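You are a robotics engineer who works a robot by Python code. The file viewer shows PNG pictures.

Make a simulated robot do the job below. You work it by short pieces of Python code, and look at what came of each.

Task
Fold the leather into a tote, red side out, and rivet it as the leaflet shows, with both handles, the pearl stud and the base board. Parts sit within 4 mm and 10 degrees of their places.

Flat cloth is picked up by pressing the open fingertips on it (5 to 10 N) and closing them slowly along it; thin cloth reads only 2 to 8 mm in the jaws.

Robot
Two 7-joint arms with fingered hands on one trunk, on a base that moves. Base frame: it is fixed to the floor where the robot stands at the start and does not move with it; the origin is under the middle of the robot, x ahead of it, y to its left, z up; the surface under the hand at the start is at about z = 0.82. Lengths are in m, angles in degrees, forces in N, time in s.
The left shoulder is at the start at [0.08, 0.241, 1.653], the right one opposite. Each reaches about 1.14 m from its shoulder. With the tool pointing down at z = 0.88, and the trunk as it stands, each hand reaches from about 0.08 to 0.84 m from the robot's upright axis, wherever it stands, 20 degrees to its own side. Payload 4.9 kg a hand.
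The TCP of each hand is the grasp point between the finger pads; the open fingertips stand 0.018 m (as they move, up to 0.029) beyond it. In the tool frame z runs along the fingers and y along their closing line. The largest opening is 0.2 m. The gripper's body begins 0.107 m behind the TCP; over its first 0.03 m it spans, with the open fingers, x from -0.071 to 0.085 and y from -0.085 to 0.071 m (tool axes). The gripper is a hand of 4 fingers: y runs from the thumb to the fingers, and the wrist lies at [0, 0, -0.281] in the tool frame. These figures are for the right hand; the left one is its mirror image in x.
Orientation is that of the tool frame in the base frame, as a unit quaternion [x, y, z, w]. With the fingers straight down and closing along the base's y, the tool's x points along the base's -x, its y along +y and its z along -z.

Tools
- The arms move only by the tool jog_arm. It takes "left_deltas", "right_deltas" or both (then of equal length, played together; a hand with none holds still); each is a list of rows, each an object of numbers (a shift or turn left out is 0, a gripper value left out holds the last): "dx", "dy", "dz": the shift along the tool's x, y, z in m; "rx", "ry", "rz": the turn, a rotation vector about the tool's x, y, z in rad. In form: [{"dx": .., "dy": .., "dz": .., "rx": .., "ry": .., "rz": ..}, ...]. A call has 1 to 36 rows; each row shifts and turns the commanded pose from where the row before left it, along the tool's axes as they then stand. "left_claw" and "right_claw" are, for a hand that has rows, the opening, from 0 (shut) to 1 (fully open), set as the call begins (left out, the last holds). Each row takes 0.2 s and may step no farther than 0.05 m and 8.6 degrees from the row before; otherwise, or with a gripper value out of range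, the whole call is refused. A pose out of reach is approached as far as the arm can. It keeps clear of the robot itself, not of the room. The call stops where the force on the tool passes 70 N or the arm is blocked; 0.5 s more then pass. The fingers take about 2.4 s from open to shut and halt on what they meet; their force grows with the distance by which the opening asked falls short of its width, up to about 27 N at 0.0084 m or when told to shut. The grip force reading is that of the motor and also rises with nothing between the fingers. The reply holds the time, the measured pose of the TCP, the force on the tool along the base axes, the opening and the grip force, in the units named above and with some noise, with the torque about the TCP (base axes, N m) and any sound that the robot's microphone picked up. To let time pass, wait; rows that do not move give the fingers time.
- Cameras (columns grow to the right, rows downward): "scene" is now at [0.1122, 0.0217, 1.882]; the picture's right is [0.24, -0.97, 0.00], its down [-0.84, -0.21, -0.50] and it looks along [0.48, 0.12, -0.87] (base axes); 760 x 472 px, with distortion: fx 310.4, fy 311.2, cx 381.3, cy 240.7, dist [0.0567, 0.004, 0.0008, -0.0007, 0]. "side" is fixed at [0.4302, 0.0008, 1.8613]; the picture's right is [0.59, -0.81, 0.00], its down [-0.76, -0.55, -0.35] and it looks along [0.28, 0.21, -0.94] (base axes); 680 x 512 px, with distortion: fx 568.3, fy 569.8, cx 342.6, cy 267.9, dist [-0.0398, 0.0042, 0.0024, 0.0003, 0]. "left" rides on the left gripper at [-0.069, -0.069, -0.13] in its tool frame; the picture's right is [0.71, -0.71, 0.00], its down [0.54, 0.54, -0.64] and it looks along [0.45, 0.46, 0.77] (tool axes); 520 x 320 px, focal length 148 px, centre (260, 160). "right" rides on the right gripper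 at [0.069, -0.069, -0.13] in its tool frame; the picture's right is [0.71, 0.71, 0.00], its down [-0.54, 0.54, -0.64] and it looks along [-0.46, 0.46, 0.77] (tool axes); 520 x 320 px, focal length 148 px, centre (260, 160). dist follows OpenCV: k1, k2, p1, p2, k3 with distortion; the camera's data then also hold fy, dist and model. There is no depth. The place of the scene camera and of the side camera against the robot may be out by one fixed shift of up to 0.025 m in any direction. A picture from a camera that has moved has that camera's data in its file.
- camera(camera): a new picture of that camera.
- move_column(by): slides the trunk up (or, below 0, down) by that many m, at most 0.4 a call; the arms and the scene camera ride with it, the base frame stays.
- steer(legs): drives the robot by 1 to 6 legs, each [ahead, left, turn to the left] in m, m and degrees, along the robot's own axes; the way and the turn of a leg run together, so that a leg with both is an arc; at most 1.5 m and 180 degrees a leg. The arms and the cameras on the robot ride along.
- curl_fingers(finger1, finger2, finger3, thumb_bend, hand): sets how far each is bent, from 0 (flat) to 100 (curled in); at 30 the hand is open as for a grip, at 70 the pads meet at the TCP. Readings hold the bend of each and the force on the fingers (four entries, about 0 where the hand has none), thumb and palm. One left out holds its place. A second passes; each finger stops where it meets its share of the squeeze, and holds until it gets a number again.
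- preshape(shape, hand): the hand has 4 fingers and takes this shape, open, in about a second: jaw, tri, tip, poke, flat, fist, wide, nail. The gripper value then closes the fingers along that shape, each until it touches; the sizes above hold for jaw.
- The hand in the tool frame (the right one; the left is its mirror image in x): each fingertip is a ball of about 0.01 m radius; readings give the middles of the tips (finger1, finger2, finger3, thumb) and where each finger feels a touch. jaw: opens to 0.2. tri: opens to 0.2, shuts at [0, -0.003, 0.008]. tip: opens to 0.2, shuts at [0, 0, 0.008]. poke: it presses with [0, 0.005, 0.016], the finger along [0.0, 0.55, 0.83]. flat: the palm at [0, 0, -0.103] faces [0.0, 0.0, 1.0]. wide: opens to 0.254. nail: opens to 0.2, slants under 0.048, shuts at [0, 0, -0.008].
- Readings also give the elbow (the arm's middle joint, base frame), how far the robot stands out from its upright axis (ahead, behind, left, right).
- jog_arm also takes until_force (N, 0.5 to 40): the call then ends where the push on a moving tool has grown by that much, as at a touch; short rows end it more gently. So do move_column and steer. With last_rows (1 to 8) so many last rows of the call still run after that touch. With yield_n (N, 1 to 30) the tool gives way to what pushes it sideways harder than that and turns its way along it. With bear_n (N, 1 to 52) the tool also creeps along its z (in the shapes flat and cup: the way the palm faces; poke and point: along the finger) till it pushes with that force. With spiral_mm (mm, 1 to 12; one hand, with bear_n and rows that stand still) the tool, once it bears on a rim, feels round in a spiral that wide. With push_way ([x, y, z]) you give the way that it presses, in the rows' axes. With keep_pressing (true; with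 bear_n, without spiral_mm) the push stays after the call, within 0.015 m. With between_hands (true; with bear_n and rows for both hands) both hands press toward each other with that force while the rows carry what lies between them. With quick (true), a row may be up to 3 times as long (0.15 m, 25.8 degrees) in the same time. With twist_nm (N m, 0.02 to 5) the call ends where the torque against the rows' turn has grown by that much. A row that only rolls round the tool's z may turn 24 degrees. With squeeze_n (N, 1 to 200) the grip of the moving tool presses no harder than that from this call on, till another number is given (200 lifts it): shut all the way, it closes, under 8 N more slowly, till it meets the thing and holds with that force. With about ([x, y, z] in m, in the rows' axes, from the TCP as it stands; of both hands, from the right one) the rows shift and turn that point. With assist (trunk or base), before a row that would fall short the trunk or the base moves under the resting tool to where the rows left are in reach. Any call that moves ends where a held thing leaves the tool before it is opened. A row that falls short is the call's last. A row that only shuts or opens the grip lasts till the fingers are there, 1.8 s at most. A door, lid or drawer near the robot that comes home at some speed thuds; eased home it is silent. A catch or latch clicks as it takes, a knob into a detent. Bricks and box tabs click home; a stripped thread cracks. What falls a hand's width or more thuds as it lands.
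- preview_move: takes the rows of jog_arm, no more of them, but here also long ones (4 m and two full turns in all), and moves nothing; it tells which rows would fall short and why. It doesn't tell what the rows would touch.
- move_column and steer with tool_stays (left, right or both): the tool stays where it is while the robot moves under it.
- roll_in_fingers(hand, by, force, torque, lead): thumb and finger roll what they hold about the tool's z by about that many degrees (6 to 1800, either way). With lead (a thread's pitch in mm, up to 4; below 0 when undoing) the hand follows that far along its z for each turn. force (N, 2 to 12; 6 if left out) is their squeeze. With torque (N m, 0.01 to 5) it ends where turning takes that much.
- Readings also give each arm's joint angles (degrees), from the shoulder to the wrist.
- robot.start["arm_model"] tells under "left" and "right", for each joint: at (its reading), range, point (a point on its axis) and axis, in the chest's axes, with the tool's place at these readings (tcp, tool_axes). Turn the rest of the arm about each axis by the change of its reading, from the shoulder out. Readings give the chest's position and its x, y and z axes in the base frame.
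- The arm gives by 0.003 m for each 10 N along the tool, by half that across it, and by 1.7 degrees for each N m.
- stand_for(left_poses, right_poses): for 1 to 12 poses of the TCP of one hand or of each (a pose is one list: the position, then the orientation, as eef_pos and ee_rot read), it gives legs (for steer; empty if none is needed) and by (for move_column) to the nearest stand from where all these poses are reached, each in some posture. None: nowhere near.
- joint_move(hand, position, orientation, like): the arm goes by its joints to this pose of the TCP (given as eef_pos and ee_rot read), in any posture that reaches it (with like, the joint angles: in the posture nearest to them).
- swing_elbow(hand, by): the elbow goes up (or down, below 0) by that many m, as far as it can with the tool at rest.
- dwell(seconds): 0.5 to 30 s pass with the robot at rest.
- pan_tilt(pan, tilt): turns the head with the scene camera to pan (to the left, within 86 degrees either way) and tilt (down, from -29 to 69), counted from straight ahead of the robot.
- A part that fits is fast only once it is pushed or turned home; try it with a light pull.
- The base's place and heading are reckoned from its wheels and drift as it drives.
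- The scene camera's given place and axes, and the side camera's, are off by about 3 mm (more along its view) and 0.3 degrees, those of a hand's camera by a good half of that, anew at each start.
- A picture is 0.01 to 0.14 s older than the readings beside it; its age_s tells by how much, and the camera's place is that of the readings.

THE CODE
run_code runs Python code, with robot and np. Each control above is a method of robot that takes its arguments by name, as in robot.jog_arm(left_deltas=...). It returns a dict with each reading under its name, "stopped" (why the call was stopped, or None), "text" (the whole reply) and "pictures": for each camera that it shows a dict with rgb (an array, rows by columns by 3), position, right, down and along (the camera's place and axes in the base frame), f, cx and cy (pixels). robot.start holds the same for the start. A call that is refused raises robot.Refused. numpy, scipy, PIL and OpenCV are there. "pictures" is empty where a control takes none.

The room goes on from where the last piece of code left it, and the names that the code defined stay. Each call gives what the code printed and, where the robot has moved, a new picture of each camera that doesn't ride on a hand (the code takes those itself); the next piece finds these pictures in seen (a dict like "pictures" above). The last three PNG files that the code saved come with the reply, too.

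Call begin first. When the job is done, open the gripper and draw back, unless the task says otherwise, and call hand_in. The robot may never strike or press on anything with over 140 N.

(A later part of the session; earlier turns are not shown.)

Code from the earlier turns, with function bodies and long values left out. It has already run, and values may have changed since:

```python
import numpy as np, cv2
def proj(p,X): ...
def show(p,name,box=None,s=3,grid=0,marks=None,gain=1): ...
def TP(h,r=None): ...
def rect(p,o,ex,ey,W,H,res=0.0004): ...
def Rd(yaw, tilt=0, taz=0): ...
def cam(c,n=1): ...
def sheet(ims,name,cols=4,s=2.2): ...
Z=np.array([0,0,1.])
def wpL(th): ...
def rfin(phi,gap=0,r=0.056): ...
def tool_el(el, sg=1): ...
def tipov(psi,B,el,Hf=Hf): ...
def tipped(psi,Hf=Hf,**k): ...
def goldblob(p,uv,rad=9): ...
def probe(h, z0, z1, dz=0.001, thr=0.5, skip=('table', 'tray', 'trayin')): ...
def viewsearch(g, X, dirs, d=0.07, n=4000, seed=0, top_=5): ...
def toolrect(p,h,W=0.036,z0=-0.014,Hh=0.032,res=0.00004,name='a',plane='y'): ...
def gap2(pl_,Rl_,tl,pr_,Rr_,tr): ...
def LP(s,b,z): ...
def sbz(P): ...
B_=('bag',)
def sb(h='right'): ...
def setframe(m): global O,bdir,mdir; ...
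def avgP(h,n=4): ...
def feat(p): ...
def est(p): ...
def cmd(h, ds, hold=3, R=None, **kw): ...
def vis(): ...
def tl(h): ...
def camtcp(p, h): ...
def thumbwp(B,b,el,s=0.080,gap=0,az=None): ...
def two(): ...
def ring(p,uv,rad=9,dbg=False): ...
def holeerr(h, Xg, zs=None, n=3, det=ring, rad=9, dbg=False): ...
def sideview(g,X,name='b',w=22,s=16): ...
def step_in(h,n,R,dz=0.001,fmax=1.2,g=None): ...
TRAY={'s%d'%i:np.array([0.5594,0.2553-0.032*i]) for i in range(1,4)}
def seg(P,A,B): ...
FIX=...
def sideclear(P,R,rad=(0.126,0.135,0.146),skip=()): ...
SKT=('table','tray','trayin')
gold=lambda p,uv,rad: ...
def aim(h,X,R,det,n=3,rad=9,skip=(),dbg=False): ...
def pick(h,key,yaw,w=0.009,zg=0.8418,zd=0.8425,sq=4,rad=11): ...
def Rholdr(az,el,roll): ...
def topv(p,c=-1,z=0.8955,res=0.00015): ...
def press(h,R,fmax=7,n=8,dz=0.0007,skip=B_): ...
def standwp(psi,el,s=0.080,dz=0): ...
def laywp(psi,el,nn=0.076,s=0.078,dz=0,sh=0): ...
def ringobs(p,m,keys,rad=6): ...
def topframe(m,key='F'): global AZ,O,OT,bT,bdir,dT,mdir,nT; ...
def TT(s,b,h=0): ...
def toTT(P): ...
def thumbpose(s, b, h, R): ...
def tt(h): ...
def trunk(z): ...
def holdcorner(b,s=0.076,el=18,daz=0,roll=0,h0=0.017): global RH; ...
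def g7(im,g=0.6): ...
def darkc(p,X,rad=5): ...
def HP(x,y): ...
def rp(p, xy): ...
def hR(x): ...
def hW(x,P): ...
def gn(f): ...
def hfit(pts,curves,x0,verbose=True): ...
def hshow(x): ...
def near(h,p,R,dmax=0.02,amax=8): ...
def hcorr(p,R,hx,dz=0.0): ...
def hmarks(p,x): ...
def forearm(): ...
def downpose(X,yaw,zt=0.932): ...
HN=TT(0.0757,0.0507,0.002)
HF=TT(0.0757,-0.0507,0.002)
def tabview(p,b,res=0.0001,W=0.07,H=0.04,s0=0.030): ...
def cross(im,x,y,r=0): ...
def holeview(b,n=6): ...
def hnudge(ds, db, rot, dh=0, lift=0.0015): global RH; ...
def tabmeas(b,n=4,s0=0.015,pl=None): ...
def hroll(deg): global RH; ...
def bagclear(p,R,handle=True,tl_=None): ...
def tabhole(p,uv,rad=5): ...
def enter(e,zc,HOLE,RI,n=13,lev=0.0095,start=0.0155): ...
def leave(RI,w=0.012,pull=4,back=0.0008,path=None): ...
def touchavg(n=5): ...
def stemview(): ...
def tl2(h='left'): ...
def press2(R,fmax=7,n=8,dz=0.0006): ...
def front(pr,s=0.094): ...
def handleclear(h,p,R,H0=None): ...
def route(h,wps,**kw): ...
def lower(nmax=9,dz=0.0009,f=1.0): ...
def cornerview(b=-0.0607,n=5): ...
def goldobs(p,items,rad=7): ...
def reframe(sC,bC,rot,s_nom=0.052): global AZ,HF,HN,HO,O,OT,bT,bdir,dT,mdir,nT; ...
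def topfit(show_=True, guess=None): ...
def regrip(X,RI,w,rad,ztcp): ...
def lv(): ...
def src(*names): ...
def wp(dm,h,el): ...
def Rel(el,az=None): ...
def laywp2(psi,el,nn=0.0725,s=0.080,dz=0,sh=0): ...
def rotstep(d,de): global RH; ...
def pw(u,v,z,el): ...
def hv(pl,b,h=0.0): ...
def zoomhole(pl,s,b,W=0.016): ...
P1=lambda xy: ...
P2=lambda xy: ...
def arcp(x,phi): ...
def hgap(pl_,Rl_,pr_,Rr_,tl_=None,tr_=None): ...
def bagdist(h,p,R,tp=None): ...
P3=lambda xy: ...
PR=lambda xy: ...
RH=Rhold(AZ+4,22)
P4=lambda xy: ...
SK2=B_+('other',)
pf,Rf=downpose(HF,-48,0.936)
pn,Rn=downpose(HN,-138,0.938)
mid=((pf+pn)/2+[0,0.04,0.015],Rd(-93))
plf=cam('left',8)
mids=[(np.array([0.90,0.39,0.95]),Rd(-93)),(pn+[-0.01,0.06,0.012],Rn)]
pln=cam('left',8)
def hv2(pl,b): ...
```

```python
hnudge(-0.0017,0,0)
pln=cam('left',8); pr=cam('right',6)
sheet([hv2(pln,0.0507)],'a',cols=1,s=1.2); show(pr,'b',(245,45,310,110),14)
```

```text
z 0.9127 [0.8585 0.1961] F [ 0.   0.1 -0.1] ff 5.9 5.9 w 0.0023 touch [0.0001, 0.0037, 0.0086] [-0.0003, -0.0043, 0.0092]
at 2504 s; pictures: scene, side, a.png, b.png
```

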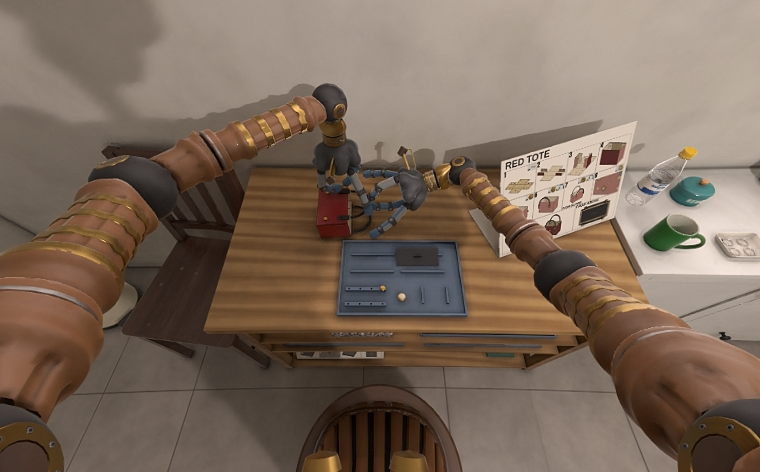

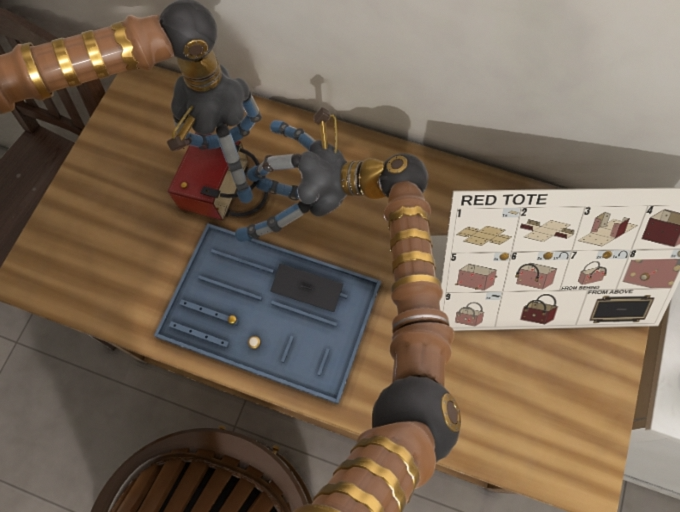

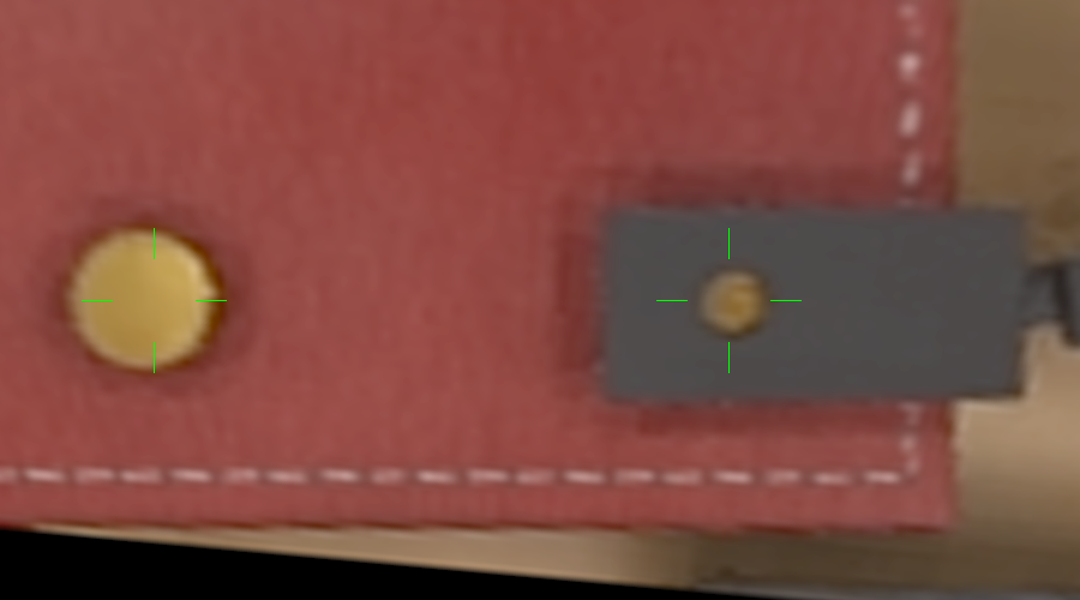

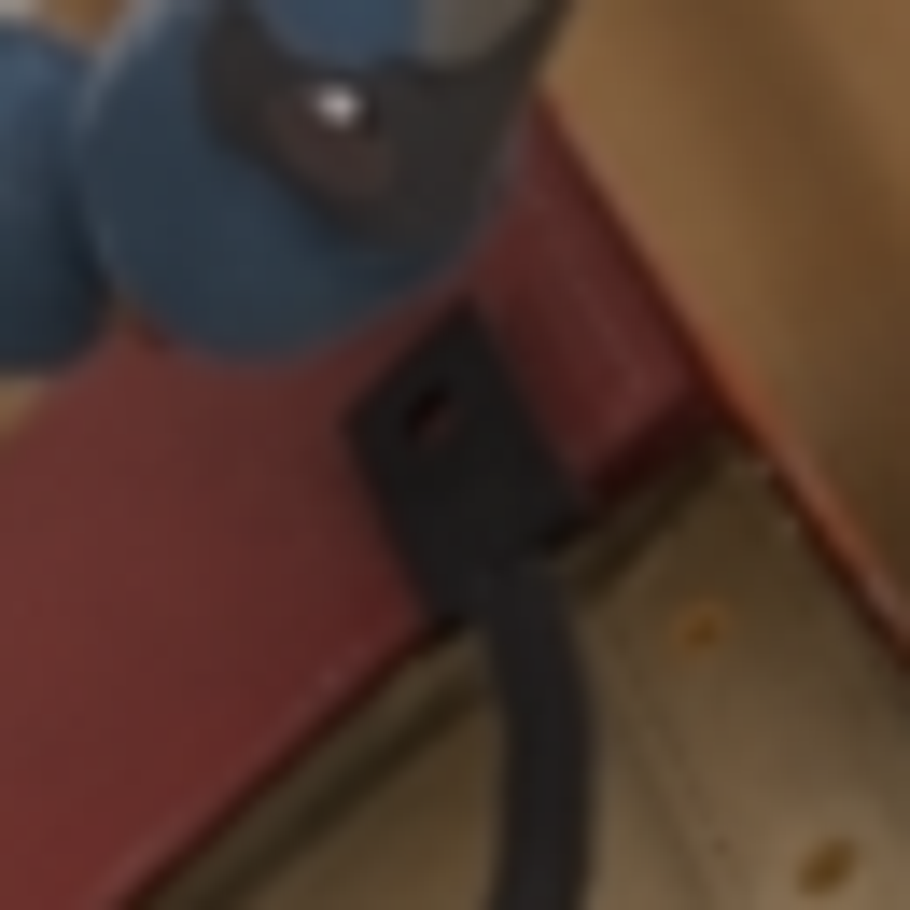

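```python
cmd('right',[-nT*0.0015-dT*0.0003],R=RH,hold=4,skip=SK2); tl('right')
pln=cam('left',8); sheet([hv2(pln,0.0507)],'a',cols=1,s=1.2)
for hole,nm in ((HN,'near'),(HF,'far')):
  for yaw in (-80,-86,-92,-98):
    for t in (2.8,0):
        RI=Rd(yaw,t,-90); P=hole+Z*0.006; print(nm,yaw,t,hgap(P,RI,*TP('right'))[0],hgap(P+RI.apply([0.018,0,0])+Z*0.017,RI,*TP('right'))[0],bagclear(P,RI),end=' | ')
    print()
```

```text
z 0.9102 [0.8593 0.1976] F [-0.  -0.3  0.1] ff 5.9 5.8 w 0.0023 touch [-0.0005, 0.0031, 0.0082] [0.0007, -0.005, 0.009]
near -80 2.8 0.0172 0.0179 [np.float64(0.036), np.float64(0.045)] | near -80 0 0.0174 0.0178 [np.float64(0.035), np.float64(0.046)] | 
near -86 2.8 0.0216 0.0284 [np.float64(0.042), np.float64(0.046)] | near -86 0 0.0217 0.0284 [np.float64(0.041), np.float64(0.047)] | 
near -92 2.8 0.0123 0.0242 [np.float64(0.048), np.float64(0.045)] | near -92 0 0.0124 0.0235 [np.float64(0.048), np.float64(0.047)] | 
near -98 2.8 0.0044 0.0166 [np.float64(0.054), np.float64(0.044)] | near -98 0 0.0039 0.0159 [np.float64(0.054), np.float64(0.045)] | 
far -80 2.8 0.0053 0.0161 [np.float64(0.052), np.float64(0.045)] | far -80 0 0.0057 0.0162 [np.float64(0.051), np.float64(0.046)] | 
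far -86 2.8 0.0167 0.0243 [np.float64(0.045), np.float64(0.046)] | far -86 0 0.0171 0.0244 [np.float64(0.045), np.float64(0.047)] | 
far -92 2.8 0.0184 0.0188 [np.float64(0.039), np.float64(0.045)] | far -92 0 0.0184 0.0185 [np.float64(0.039), np.float64(0.047)] | 
far -98 2.8 0.0074 0.0084 [np.float64(0.033), np.float64(0.044)] | far -98 0 0.0074 0.0081 [np.float64(0.033), np.float64(0.045)] |
at 2505 s; pictures: scene, side, a.png
```

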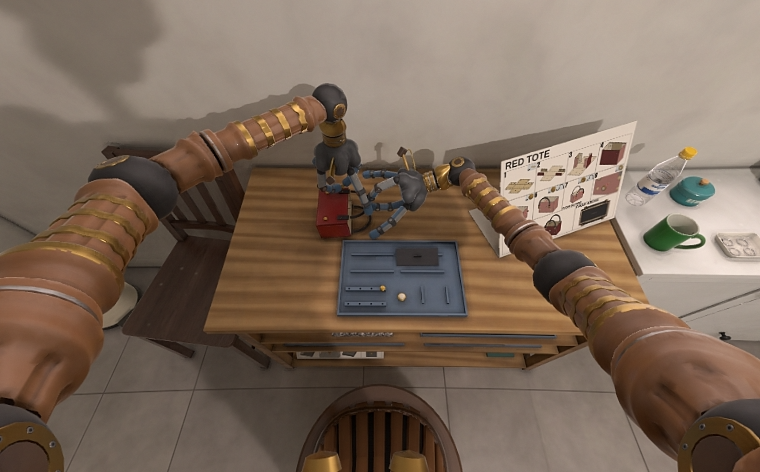

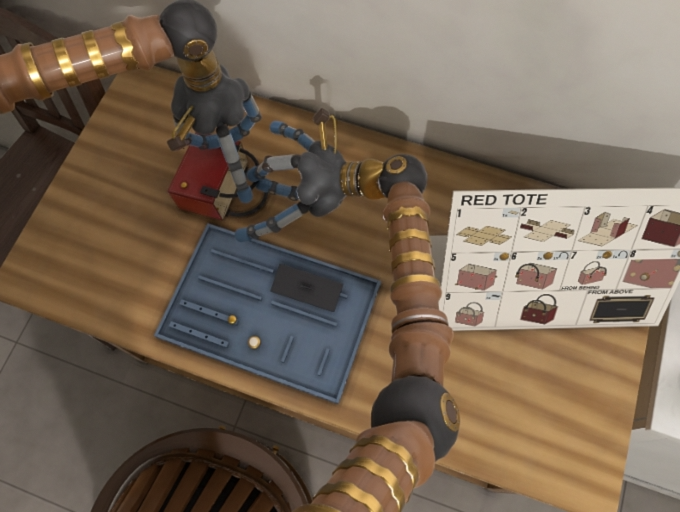

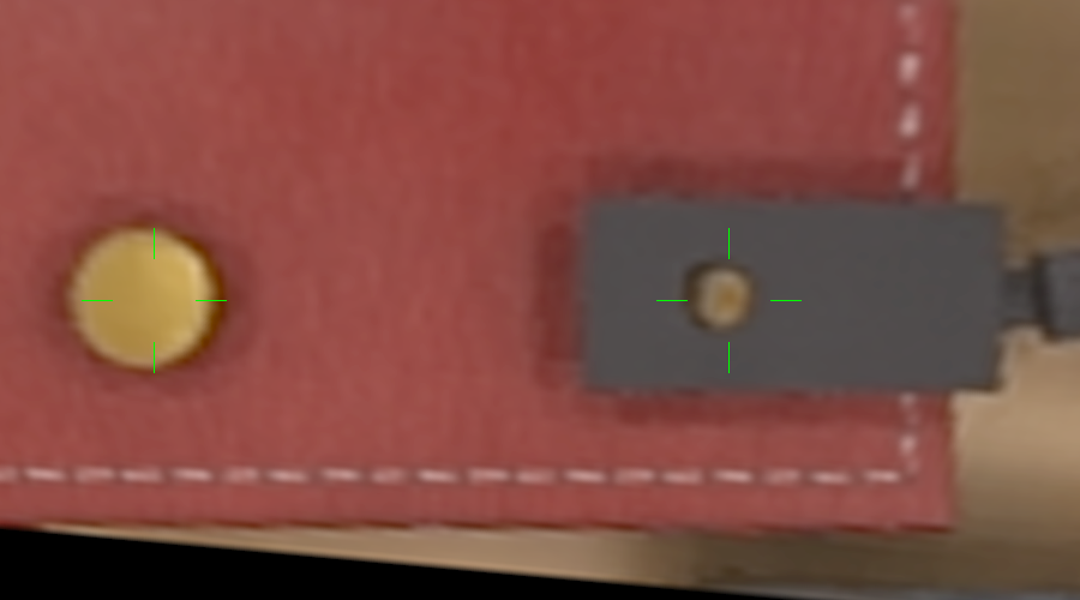

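```python
def tabcheck(b,n=8):
    pl=cam('left',n); im=hv2(pl,b); return im
cmd('right',[dT*0.0007+bT*0.0002],R=RH,hold=4,skip=SK2); tl('right')
sheet([tabcheck(0.0507)],'a',cols=1,s=1.2)
```

```text
z 0.9088 [0.8585 0.1971] F [-0.1  0.2  0. ] ff 6.2 6.1 w 0.0017 touch [0.0008, 0.0051, 0.009] [0.0001, -0.0032, 0.0092]
at 2506 s; pictures: scene, side, a.png
```

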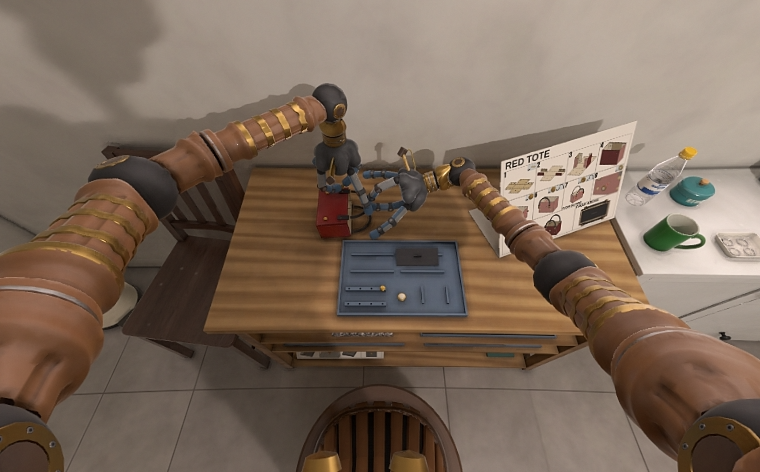

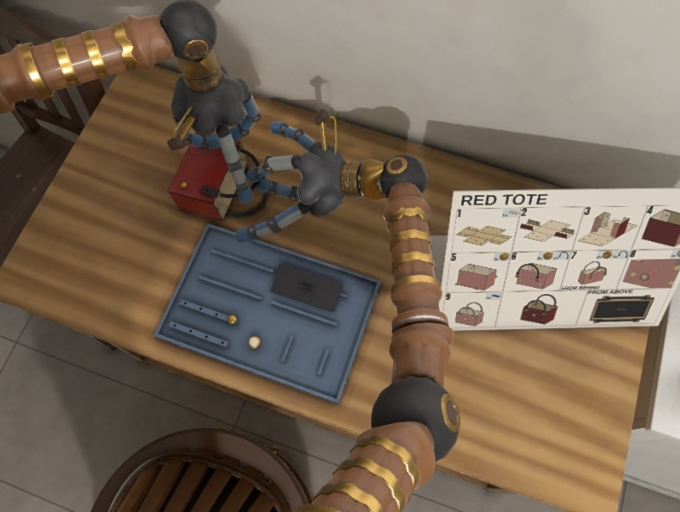

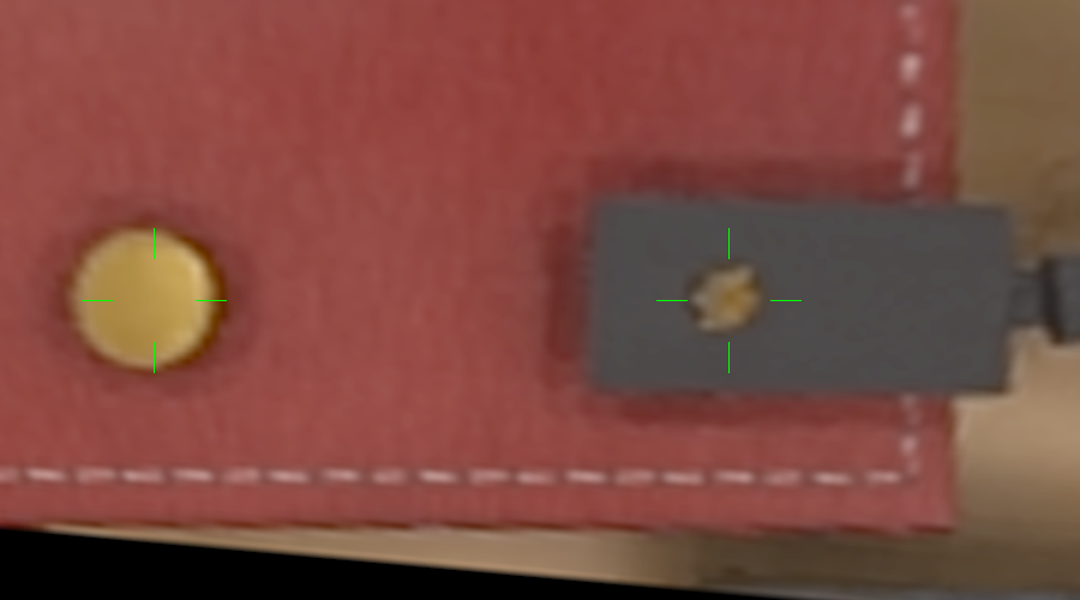

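```python
HOLE=TT(0.0757,0.0507,0.0025); RI=Rd(-86,2.8,-90); xax=RI.apply([1,0,0]); print(HOLE,xax)
route('left',[(pn+[-0.01,0.05,0.008],Rn),(np.array([0.83,0.36,0.945]),Rd(-100)),(HOLE+xax*0.04+Z*0.03,RI),(HOLE+xax*0.018+Z*0.021,RI)],step=0.015,skip=SK2,mingap=0.012)
e,zc=aim('left',HOLE,RI,tabhole,n=3,rad=5,skip=SK2,dbg=True); print(e,zc,e+xax[:2]*0.018); tl('right'); tl('left')
sheet([stemview()],'b',cols=1,s=1)
```

```text
[0.8033 0.284  0.9062] [-0.0698  0.9964 -0.0487]
route gap 0.027
aim [[4.1, -14.1], [4.8, -16.0], [0.7, -16.2]] [0.8009 0.2858 0.9062] 0.9256
[ 0.0032 -0.0154] 0.9255999999999999 [0.0019 0.0025]
z 0.9090 [0.8586 0.197 ] F [-0.4  0.2  0. ] ff 6.5 6.4 w 0.0025 touch [0.0001, 0.0056, 0.0081] [0.0002, -0.0018, 0.0077]
z 0.9259 [0.8002 0.302 ] F [-0.4  0.2  0.8] ff 3.2 3.3 w 0.007 touch [0.0009, 0.0078, 0.0012] [-0.0002, -0.0072, 0.0002]
ex in tool [-0.51 -0.86 -0.  ]
at 2513 s; pictures: scene, side, a.png, b.png
```

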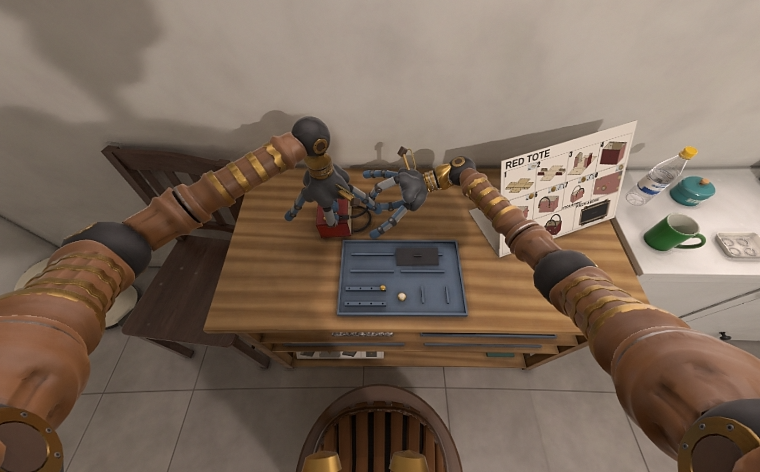

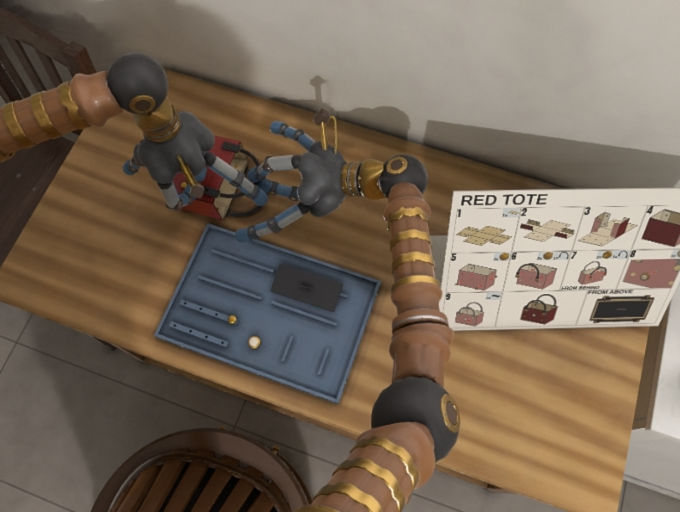

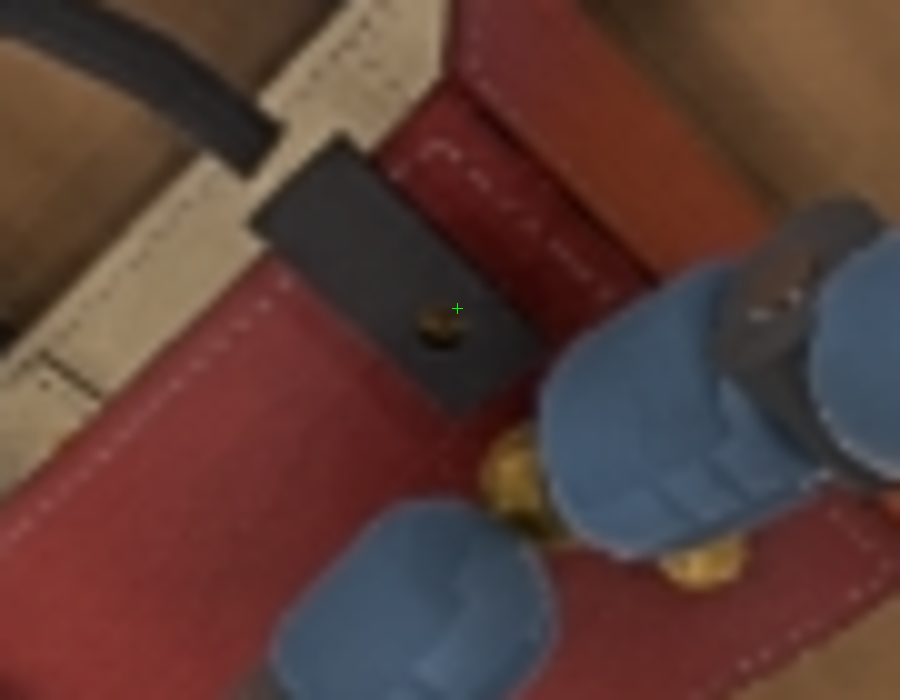

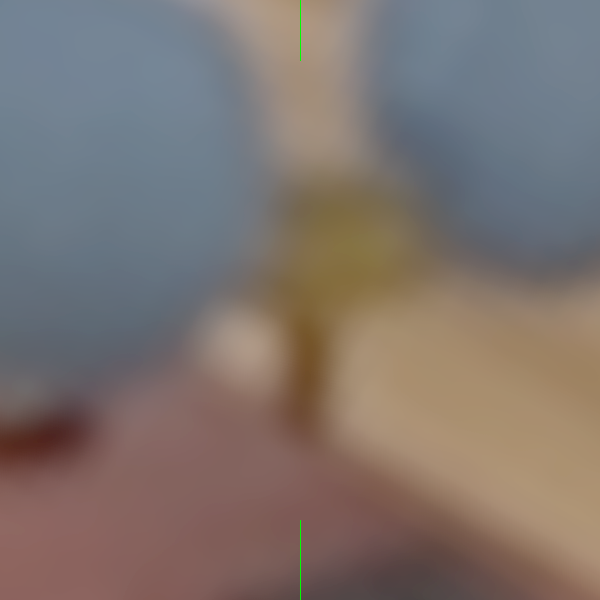

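```python
def tabhole2(p,uv,rad=5):
    x0,y0=int(round(uv[0])),int(round(uv[1])); k=6; rad=9
    I=p['rgb'][y0-rad:y0+rad+1,x0-rad:x0+rad+1].astype(np.float32); I=cv2.resize(I,None,fx=k,fy=k,interpolation=cv2.INTER_CUBIC)
    Bc=I[...,2]; Y,X=np.mgrid[:I.shape[0],:I.shape[1]]; best=None; c0=I.shape[0]/2
    for cy in np.arange(c0-21,c0+22,1.5):
        for cx in np.arange(c0-21,c0+22,1.5):
            r=np.hypot(X-cx,Y-cy); a=I[(r>19)&(r<25)]; g=np.median(a,0); sc=np.mean(g[2]-Bc[r<13.5])-1.0*np.mean(np.abs(a-g))
            if best is None or sc>best[0]: best=(sc,cx,cy,g)
    _,cx,cy,g=best
    for it in range(4):
        r=np.hypot(X-cx,Y-cy); w=np.clip(np.abs(I-g).max(2)/(0.3*g.mean()),0,1)*(r<20); w=np.where(w>0.35,w,0); w=np.maximum(w,(r<9)*1.0); cx=(w*X).sum()/w.sum(); cy=(w*Y).sum()/w.sum()
    return np.array([x0-rad,y0-rad])+(np.array([cx,cy])+0.5)/k-0.5
HOLE=HOLE+[0.0012,0.0018,0]
e,zc=aim('left',HOLE,RI,tabhole2,n=3,rad=5,skip=SK2,dbg=True); print(e,zc,e+xax[:2]*0.018); tl('left')
sheet([stemview()],'b',cols=1,s=1)
```

```text
aim [[5.2, -15.4], [4.8, -15.1], [4.2, -15.4]] [0.805  0.2867 0.9062] 0.9266
[ 0.0047 -0.0153] 0.9265666666666666 [0.0035 0.0026]
z 0.9265 [0.8008 0.302 ] F [ 0.1  0.  -0.6] ff 3.6 3.4 w 0.0073 touch [0.0011, 0.008, 0.0013] [0.0002, -0.0073, 0.001]
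ex in tool [-0.51 -0.86 -0.  ]
at 2516 s; pictures: scene, side, a.png, b.png
```

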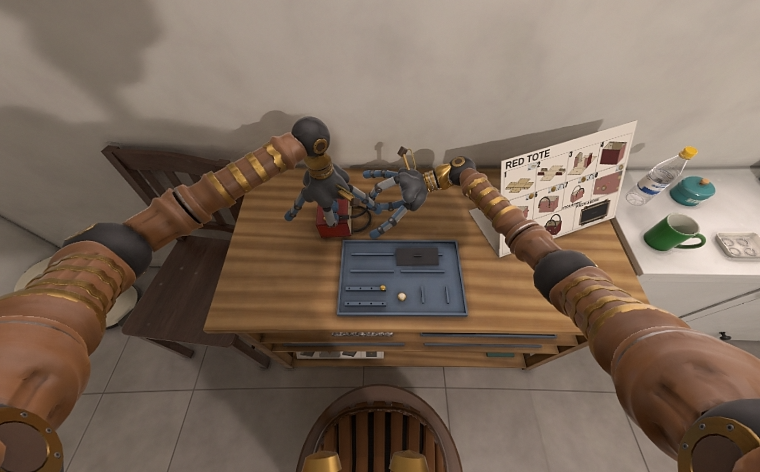

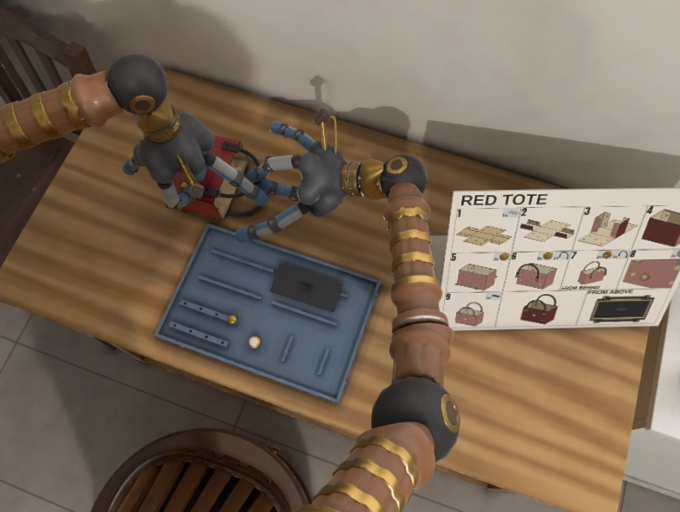

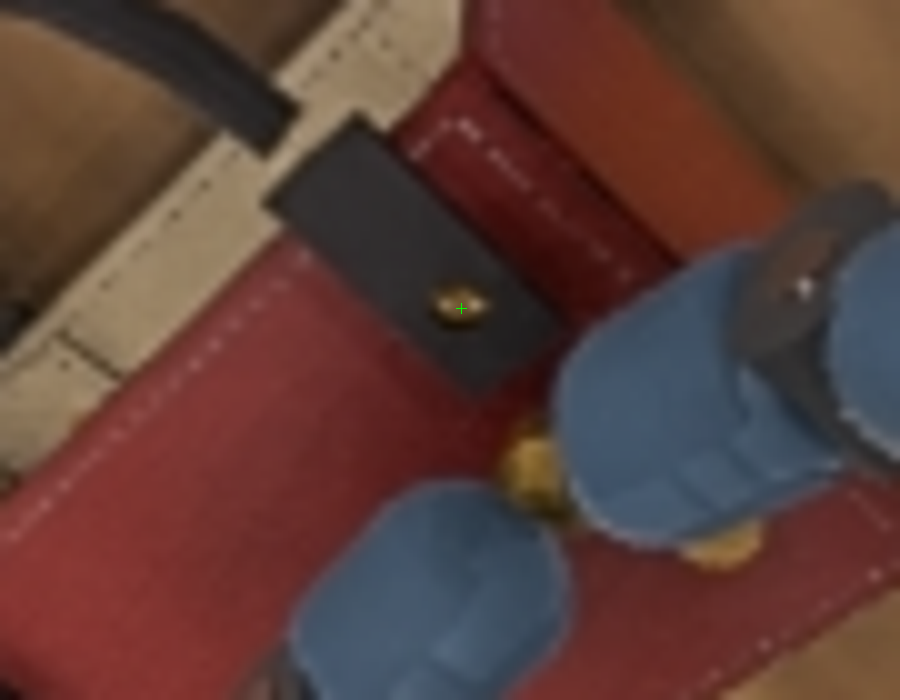

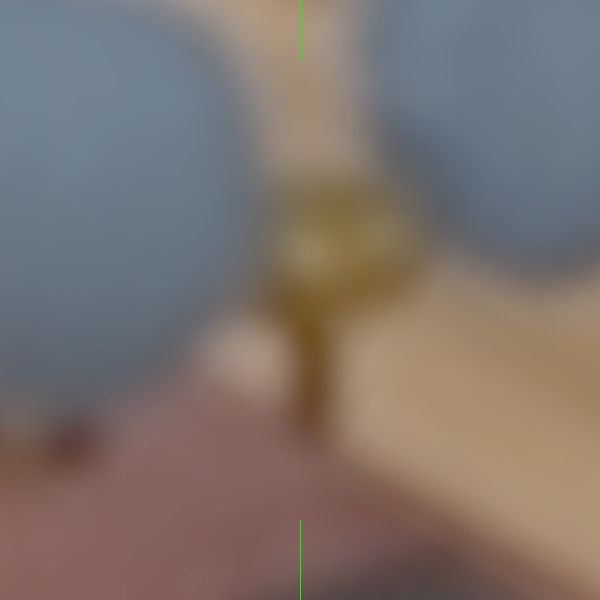

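```python
cmd('right',[nT*0.002],R=RH,hold=4,skip=SK2); tl('right')
HOLE=np.r_[0.8045,0.2862,0.9075]
e,zc=aim('left',HOLE,RI,tabhole2,n=2,rad=5,skip=SK2); print(e,zc)
e2=np.array(e)-RI.apply([0,0,0.0115])[:2]; assert np.linalg.norm(e2)<0.02
cmd('left',[np.r_[e2/3,0]]*3+[(0,0,0.9245-zc)],R=RI,skip=SK2); tl('left')
sheet([stemview()],'b',cols=1,s=1.3); pr=cam('right',8); uv=proj(pr,HOLE)[0]; show(pr,'a',(uv[0]-25,uv[1]-25,uv[0]+25,uv[1]+20),18,marks=[uv],gain=1.4)
```

```text
z 0.9116 [0.8587 0.198 ] F [-0.  -0.1 -0.1] ff 6.4 6.6 w 0.0025 touch [0.0006, 0.0032, 0.0072] [-0.0003, -0.004, 0.007]
aim [[3.1, -15.5], [2.1, -17.1]] [0.8044 0.2847 0.9075] 0.9252
[ 0.0026 -0.0163] 0.92525
z 0.9256 [0.8047 0.2855] F [ 0.  0. -0.] ff 3.5 3.2 w 0.0072 touch [0.001, 0.0083, 0.0017] [-0.0007, -0.0069, 0.0009]
ex in tool [-0.54 -0.84 -0.  ]
at 2521 s; pictures: scene, side, b.png, a.png
```

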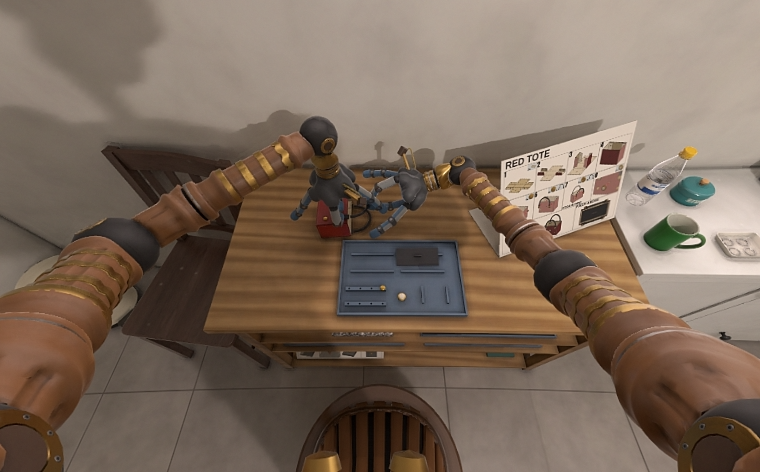

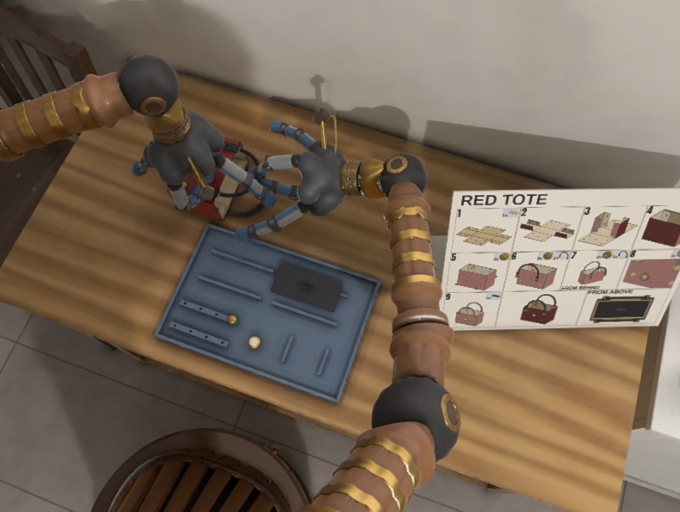

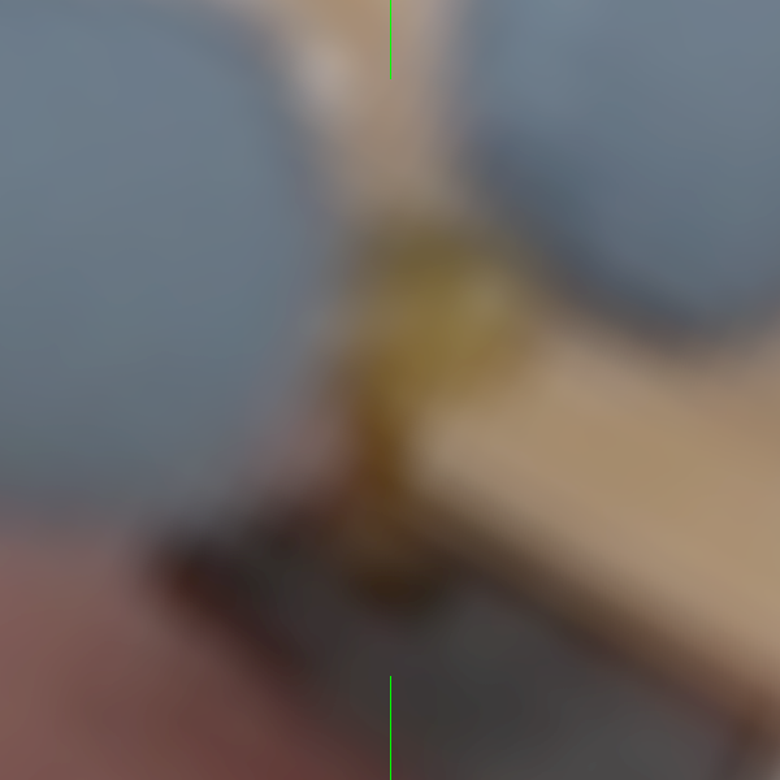

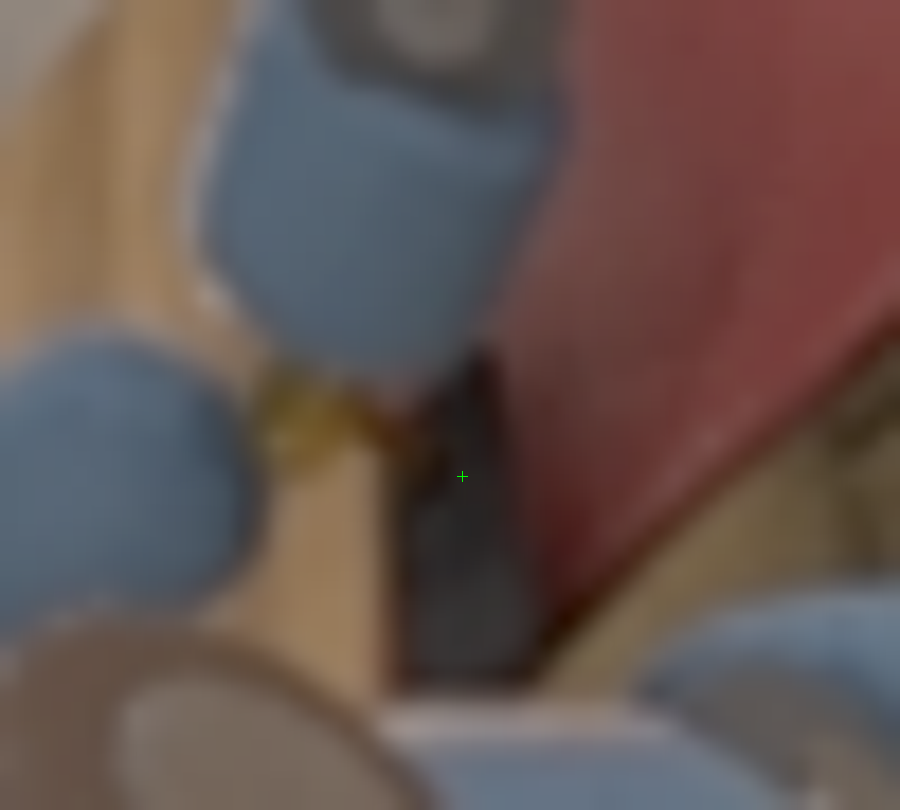

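```python
cmd('right',[dT*0.0007],R=RH,hold=3,skip=SK2); tl('right')
cmd('left',[dT*0.0006+bT*0.0003],R=RI,skip=SK2)
step_in('left',15,RI)
sheet([stemview()],'b',cols=1,s=1.3); tl('left')
```

```text
z 0.9119 [0.8588 0.1964] F [0.3 0.  0.4] ff 6.2 6.2 w 0.0014 touch [-0.0004, 0.0047, 0.0092] [0.0002, -0.0032, 0.0085]
z 0.9246 [0.8026 0.2858] F [ 0.5 -0.2 -0. ] ff 3.7 3.4 side 0.0 0.0 w 0.0072 | other [0.0, 6.5, 0.1, 0.0, 6.2] [ 0.2 -0.   0.2]
z 0.9250 [0.8047 0.2847] F [-0.1  0.1 -0.1] ff 3.6 3.3 side 0.0 0.0 w 0.0072 | other [0.0, 6.4, 0.1, 0.0, 6.2] [-0.1 -0.1 -0.1]
z 0.9228 [0.8033 0.2859] F [ 0.1 -0.2  0.2] ff 3.6 3.4 side 0.1 0.1 w 0.0073 | other [0.0, 6.3, 0.0, 0.1, 6.3] [ 0.2 -0.2  0. ]
z 0.9206 [0.8037 0.2847] F [-0.1 -0.1 -0. ] ff 3.1 2.8 side 0.0 0.1 w 0.0077 | other [0.1, 6.5, 0.0, 0.0, 6.3] [-0.3 -0.2  0.1]
z 0.9206 [0.8025 0.2849] F [ 0.  -0.1  0.2] ff 3.1 2.7 side 0.0 0.0 w 0.0077 | other [0.0, 6.4, 0.0, 0.1, 6.4] [-0.   0.1 -0.1]
z 0.9190 [0.8047 0.2839] F [-0.1  0.1 -0.1] ff 3.1 2.8 side 0.1 0.0 w 0.0077 | other [0.0, 6.5, 0.0, 0.1, 6.3] [ 0.4 -0.1 -0.3]
z 0.9192 [0.8034 0.2835] F [ 0.3 -0.1 -0.4] ff 3.2 2.8 side 0.0 0.0 w 0.0077 | other [0.0, 6.4, 0.1, 0.0, 6.4] [0.1 0.  0.1]
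z 0.9176 [0.8041 0.2856] F [ 0.1  0.1 -0.1] ff 3.6 3.5 side 0.0 0.0 w 0.0071 | other [0.0, 6.5, 0.1, 0.0, 6.5] [-0.3 -0.1 -0.2]
z 0.9166 [0.8041 0.2842] F [-0.1  0.2 -0.1] ff 3.7 3.4 side 0.1 0.0 w 0.0071 | other [0.1, 6.5, 0.0, 0.0, 6.6] [ 0.1 -0.   0.2]
z 0.9155 [0.802  0.2852] F [0.4 0.1 0.1] ff 3.9 3.3 side 0.0 0.0 w 0.0071 | other [0.0, 6.7, 0.2, 0.0, 6.5] [-0.1 -0.2 -0.5]
z 0.9150 [0.8019 0.2846] F [ 0.2 -0.   0.3] ff 3.8 3.5 side 0.1 0.0 w 0.0071 | other [0.0, 6.6, 0.1, 0.0, 6.6] [-0.1 -0.  -0.3]
z 0.9135 [0.8026 0.2862] F [0.1 0.5 0. ] ff 3.8 3.5 side 0.0 0.0 w 0.0071 | other [0.0, 6.7, 0.0, 0.1, 6.6] [ 0.2 -0.1  0. ]
z 0.9120 [0.8024 0.2845] F [ 0.2 -0.3  0.2] ff 3.7 3.5 side 0.0 0.0 w 0.0071 | other [0.1, 6.4, 0.1, 0.1, 6.2] [-0.2 -0.4 -0.1]
z 0.9113 [0.8041 0.2849] F [0.1 0.2 0.4] ff 3.4 3.3 side 0.1 0.1 w 0.0072 | other [0.0, 6.3, 0.1, 0.0, 6.2] [ 0.   0.3 -0. ]
z 0.9105 [0.8027 0.2838] F [ 0.1 -0.2  1.4] ff 3.5 3.9 side 0.0 0.1 w 0.0068 | other [0.0, 6.3, 0.0, 0.0, 6.3] [-0.  -0.1  0.3]
ex in tool [-0.54 -0.84 -0.  ]
z 0.9105 [0.8027 0.2838] F [ 0.1 -0.2  1.4] ff 3.5 3.9 w 0.0068 touch [0.0009, 0.0088, 0.0015] [-0.0006, -0.0065, 0.001]
at 2540 s; pictures: scene, side, b.png
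```

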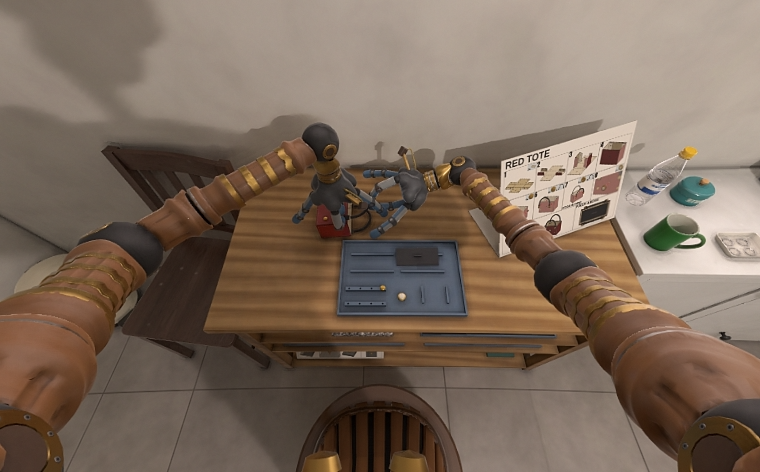

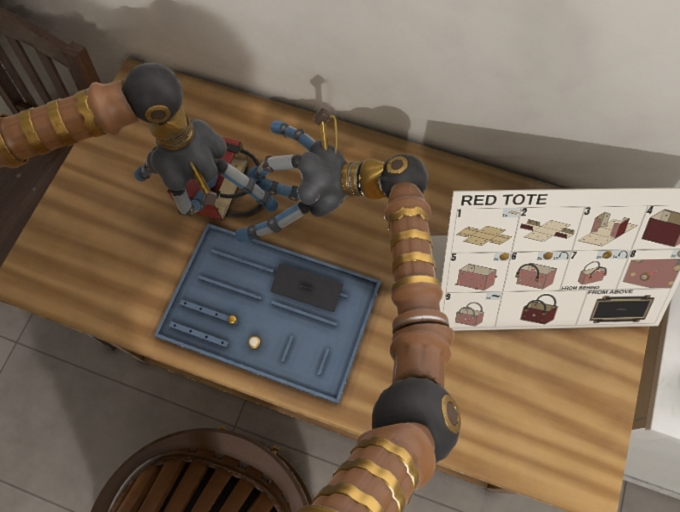

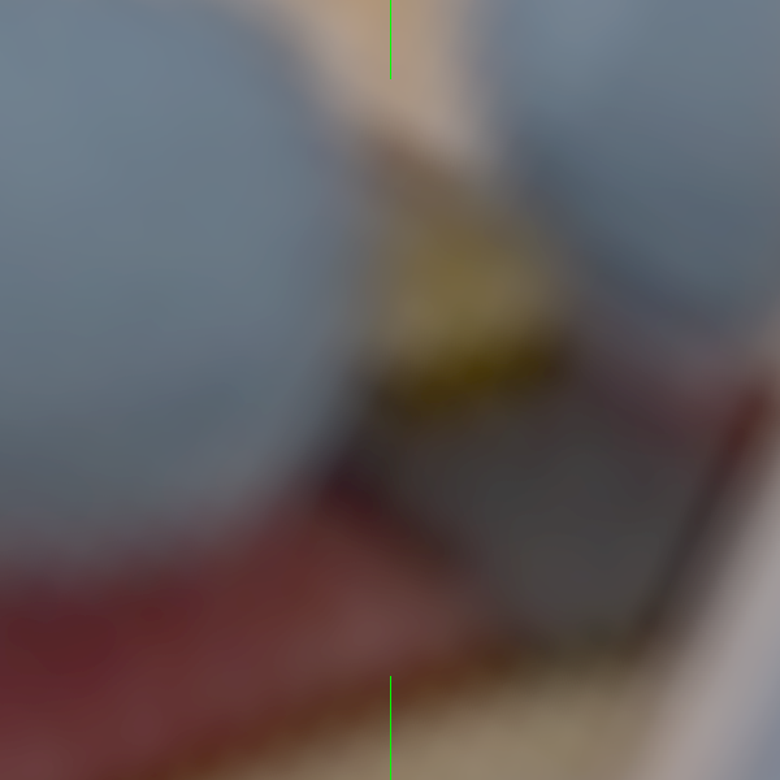

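```python
ok=press2(RI,fmax=5.5,n=8,dz=0.0006); print(ok); tl('left'); tl('right')
```

```text
z 0.9101 [0.8039 0.284 ] F [-0.6 -0.2  1.9] [0.0, 3.6, 0.0, 0.1, 4.6, 0.0] w 0.0067
z 0.9093 [0.8032 0.2841] F [ 0.6 -0.1  2.2] [0.0, 4.4, 0.1, 0.1, 4.3, 0.0] w 0.0069
z 0.9090 [0.8032 0.2842] F [-0.1  0.3  2.3] [0.0, 4.2, 0.1, 0.0, 4.4, 0.1] w 0.0078
  >>heard: snap
z 0.9089 [0.8034 0.2843] F [0.4 0.4 4.8] [0.1, 5.6, 0.1, 0.0, 5.0, 0.0] w 0.0086
True
z 0.9089 [0.8034 0.2843] F [0.4 0.4 4.8] ff 5.6 5.0 w 0.0086 touch [0.0003, 0.0077, 0.0004] [-0.0006, -0.0078, 0.0001]
z 0.9120 [0.8586 0.1964] F [-0.1 -0.3  0.3] ff 6.3 6.3 w 0.0024 touch [0.0002, 0.004, 0.0085] [-0.0006, -0.0053, 0.0097]
at 2544 s; pictures: scene, side
```

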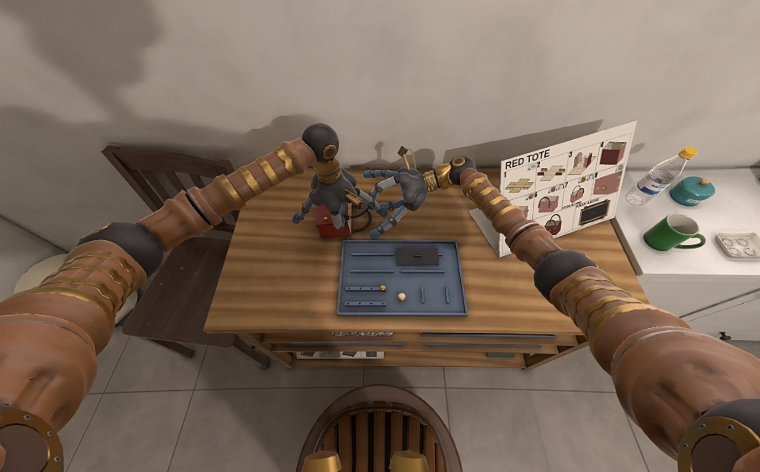

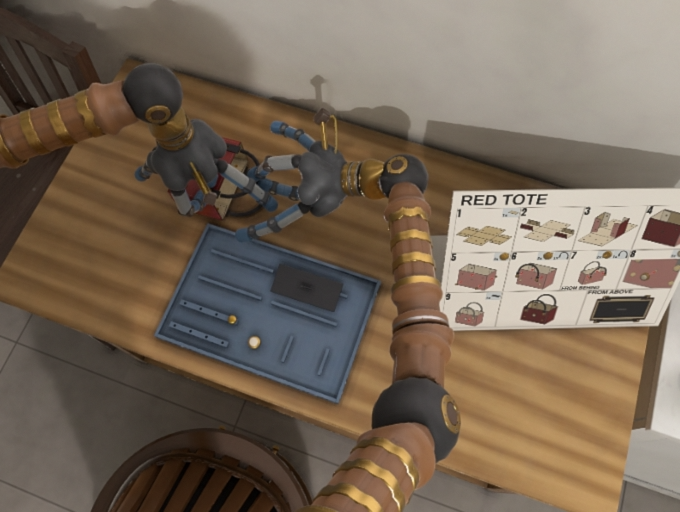

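```python
leave(RI,w=0.0135); tl('right')
FIX['short']=[((0.563,-0.0255),(0.613,-0.0255)),((0.563,0.0445),(0.613,0.0445))]; FIX['rail2']=[((0.660,-0.025),(0.660,0.10))]
print(FIX['rim'],FIX['board'])
def side3(P,R):
    # 3-D clearance of the side tips (squeezing ... open) from rims and rails
    d=(1,None)
    for s,r0 in ((-1,0.124),(1,0.128)):
        for r_ in np.linspace(r0,0.146,6):
            Q=np.array(P)+R.apply([s*r_,0,0.002-(r_-0.124)/0.022*0.015])
            for k,L in FIX.items():
                for g in L:
                    lat=max(seg(Q[:2],*g)-(0.003 if k!='board' else 0.0)-(0.002 if k=='rails' else 0),0); top={'board':0.845,'rails':0.838}.get(k,0.8365); dd=np.hypot(lat,max(Q[2]-top,0))-0.0105
                    if dd<d[0]: d=(round(dd,4),k,s)
            for k,X in TRAY.items():
                dd=np.hypot(max(np.linalg.norm(Q[:2]-X)-0.009,0),max(Q[2]-0.85,0))-0.0105
                if dd<d[0]: d=(round(dd,4),k,s)
    return d
X=np.r_[TRAY['l3'],0.8418]
for yaw in range(-20,-161,-5):
    R=Rd(yaw); print(yaw,side3(X,R),hgap(X,R,*TP('right'))[0],hgap(X+R.apply([0.018,0,0])+Z*0.035,R,*TP('right'))[0])
```

```text
z 0.9118 [0.8036 0.285 ] F [-0.2 -0.1 -0.8] ff 3.8 3.4 w 0.007 touch [0.0006, 0.0084, 0.0013] [0.0015, -0.0067, 0.0009]
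z 0.9130 [0.8587 0.1961] F [ 0.1 -0.  -0.3] ff 6.7 6.5 w 0.0013 touch [-0.0001, 0.0041, 0.0092] [0.0001, -0.0026, 0.0093]
[((0.525, -0.073), (0.525, 0.285)), ((0.525, 0.285), (0.766, 0.285)), ((0.766, 0.285), (0.766, -0.073)), ((0.766, -0.073), (0.525, -0.073))] [((0.668, -0.011), (0.668, 0.116)), ((0.685, -0.011), (0.685, 0.116)), ((0.7, -0.011), (0.7, 0.116)), ((0.715, -0.011), (0.715, 0.116)), ((0.733, -0.011), (0.733, 0.116))]
-20 (np.float64(-0.0069), 'rails', -1) 0.0406 0.0353
-25 (np.float64(-0.0094), 'board', -1) 0.0496 0.0449
-30 (np.float64(-0.0104), 'board', -1) 0.0579 0.0541
-35 (np.float64(-0.0079), 'board', -1) 0.0663 0.0635
-40 (np.float64(-0.0092), 'board', -1) 0.0749 0.0733
-45 (np.float64(-0.008), 'board', -1) 0.0722 0.0833
-50 (np.float64(-0.0093), 'board', -1) 0.0673 0.081
-55 (np.float64(-0.0059), 'board', -1) 0.0628 0.0752
-60 (np.float64(-0.0104), 'board', -1) 0.0591 0.0696
-65 (np.float64(-0.0071), 'rail2', -1) 0.056 0.0645
-70 (np.float64(-0.004), 'rim', 1) 0.0539 0.0599
-75 (np.float64(-0.0045), 'rim', 1) 0.0527 0.056
-80 (np.float64(-0.0045), 'rim', 1) 0.0525 0.0529
-85 (np.float64(-0.0045), 'rim', 1) 0.0534 0.0507
-90 (np.float64(-0.0045), 'rim', 1) 0.0545 0.0496
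-95 (np.float64(-0.0045), 'rim', 1) 0.0563 0.0484
-100 (np.float64(-0.0051), 'short', -1) 0.0589 0.0484
-105 (np.float64(-0.0067), 'short', -1) 0.0624 0.0494
-110 (np.float64(-0.0072), 'short', -1) 0.0662 0.0512
-115 (np.float64(-0.0015), 'rim', 1) 0.0702 0.0533
-120 (np.float64(-0.002), 'rails', 1) 0.0743 0.0563
-125 (np.float64(-0.0049), 'rim', -1) 0.0761 0.0602
-130 (np.float64(-0.0072), 'rim', -1) 0.0673 0.0647
-135 (np.float64(-0.0037), 'rim', -1) 0.0587 0.061
-140 (np.float64(0.0017), 'rails', 1) 0.0491 0.0497
-145 (np.float64(-0.0027), 'rails', 1) 0.0393 0.0385
-150 (np.float64(-0.006), 'rails', 1) 0.0301 0.0266
-155 (np.float64(-0.006), 'rails', 1) 0.0216 0.0142
-160 (np.float64(-0.006), 'rails', 1) 0.0146 0.0022
at 2552 s; pictures: scene, side
```

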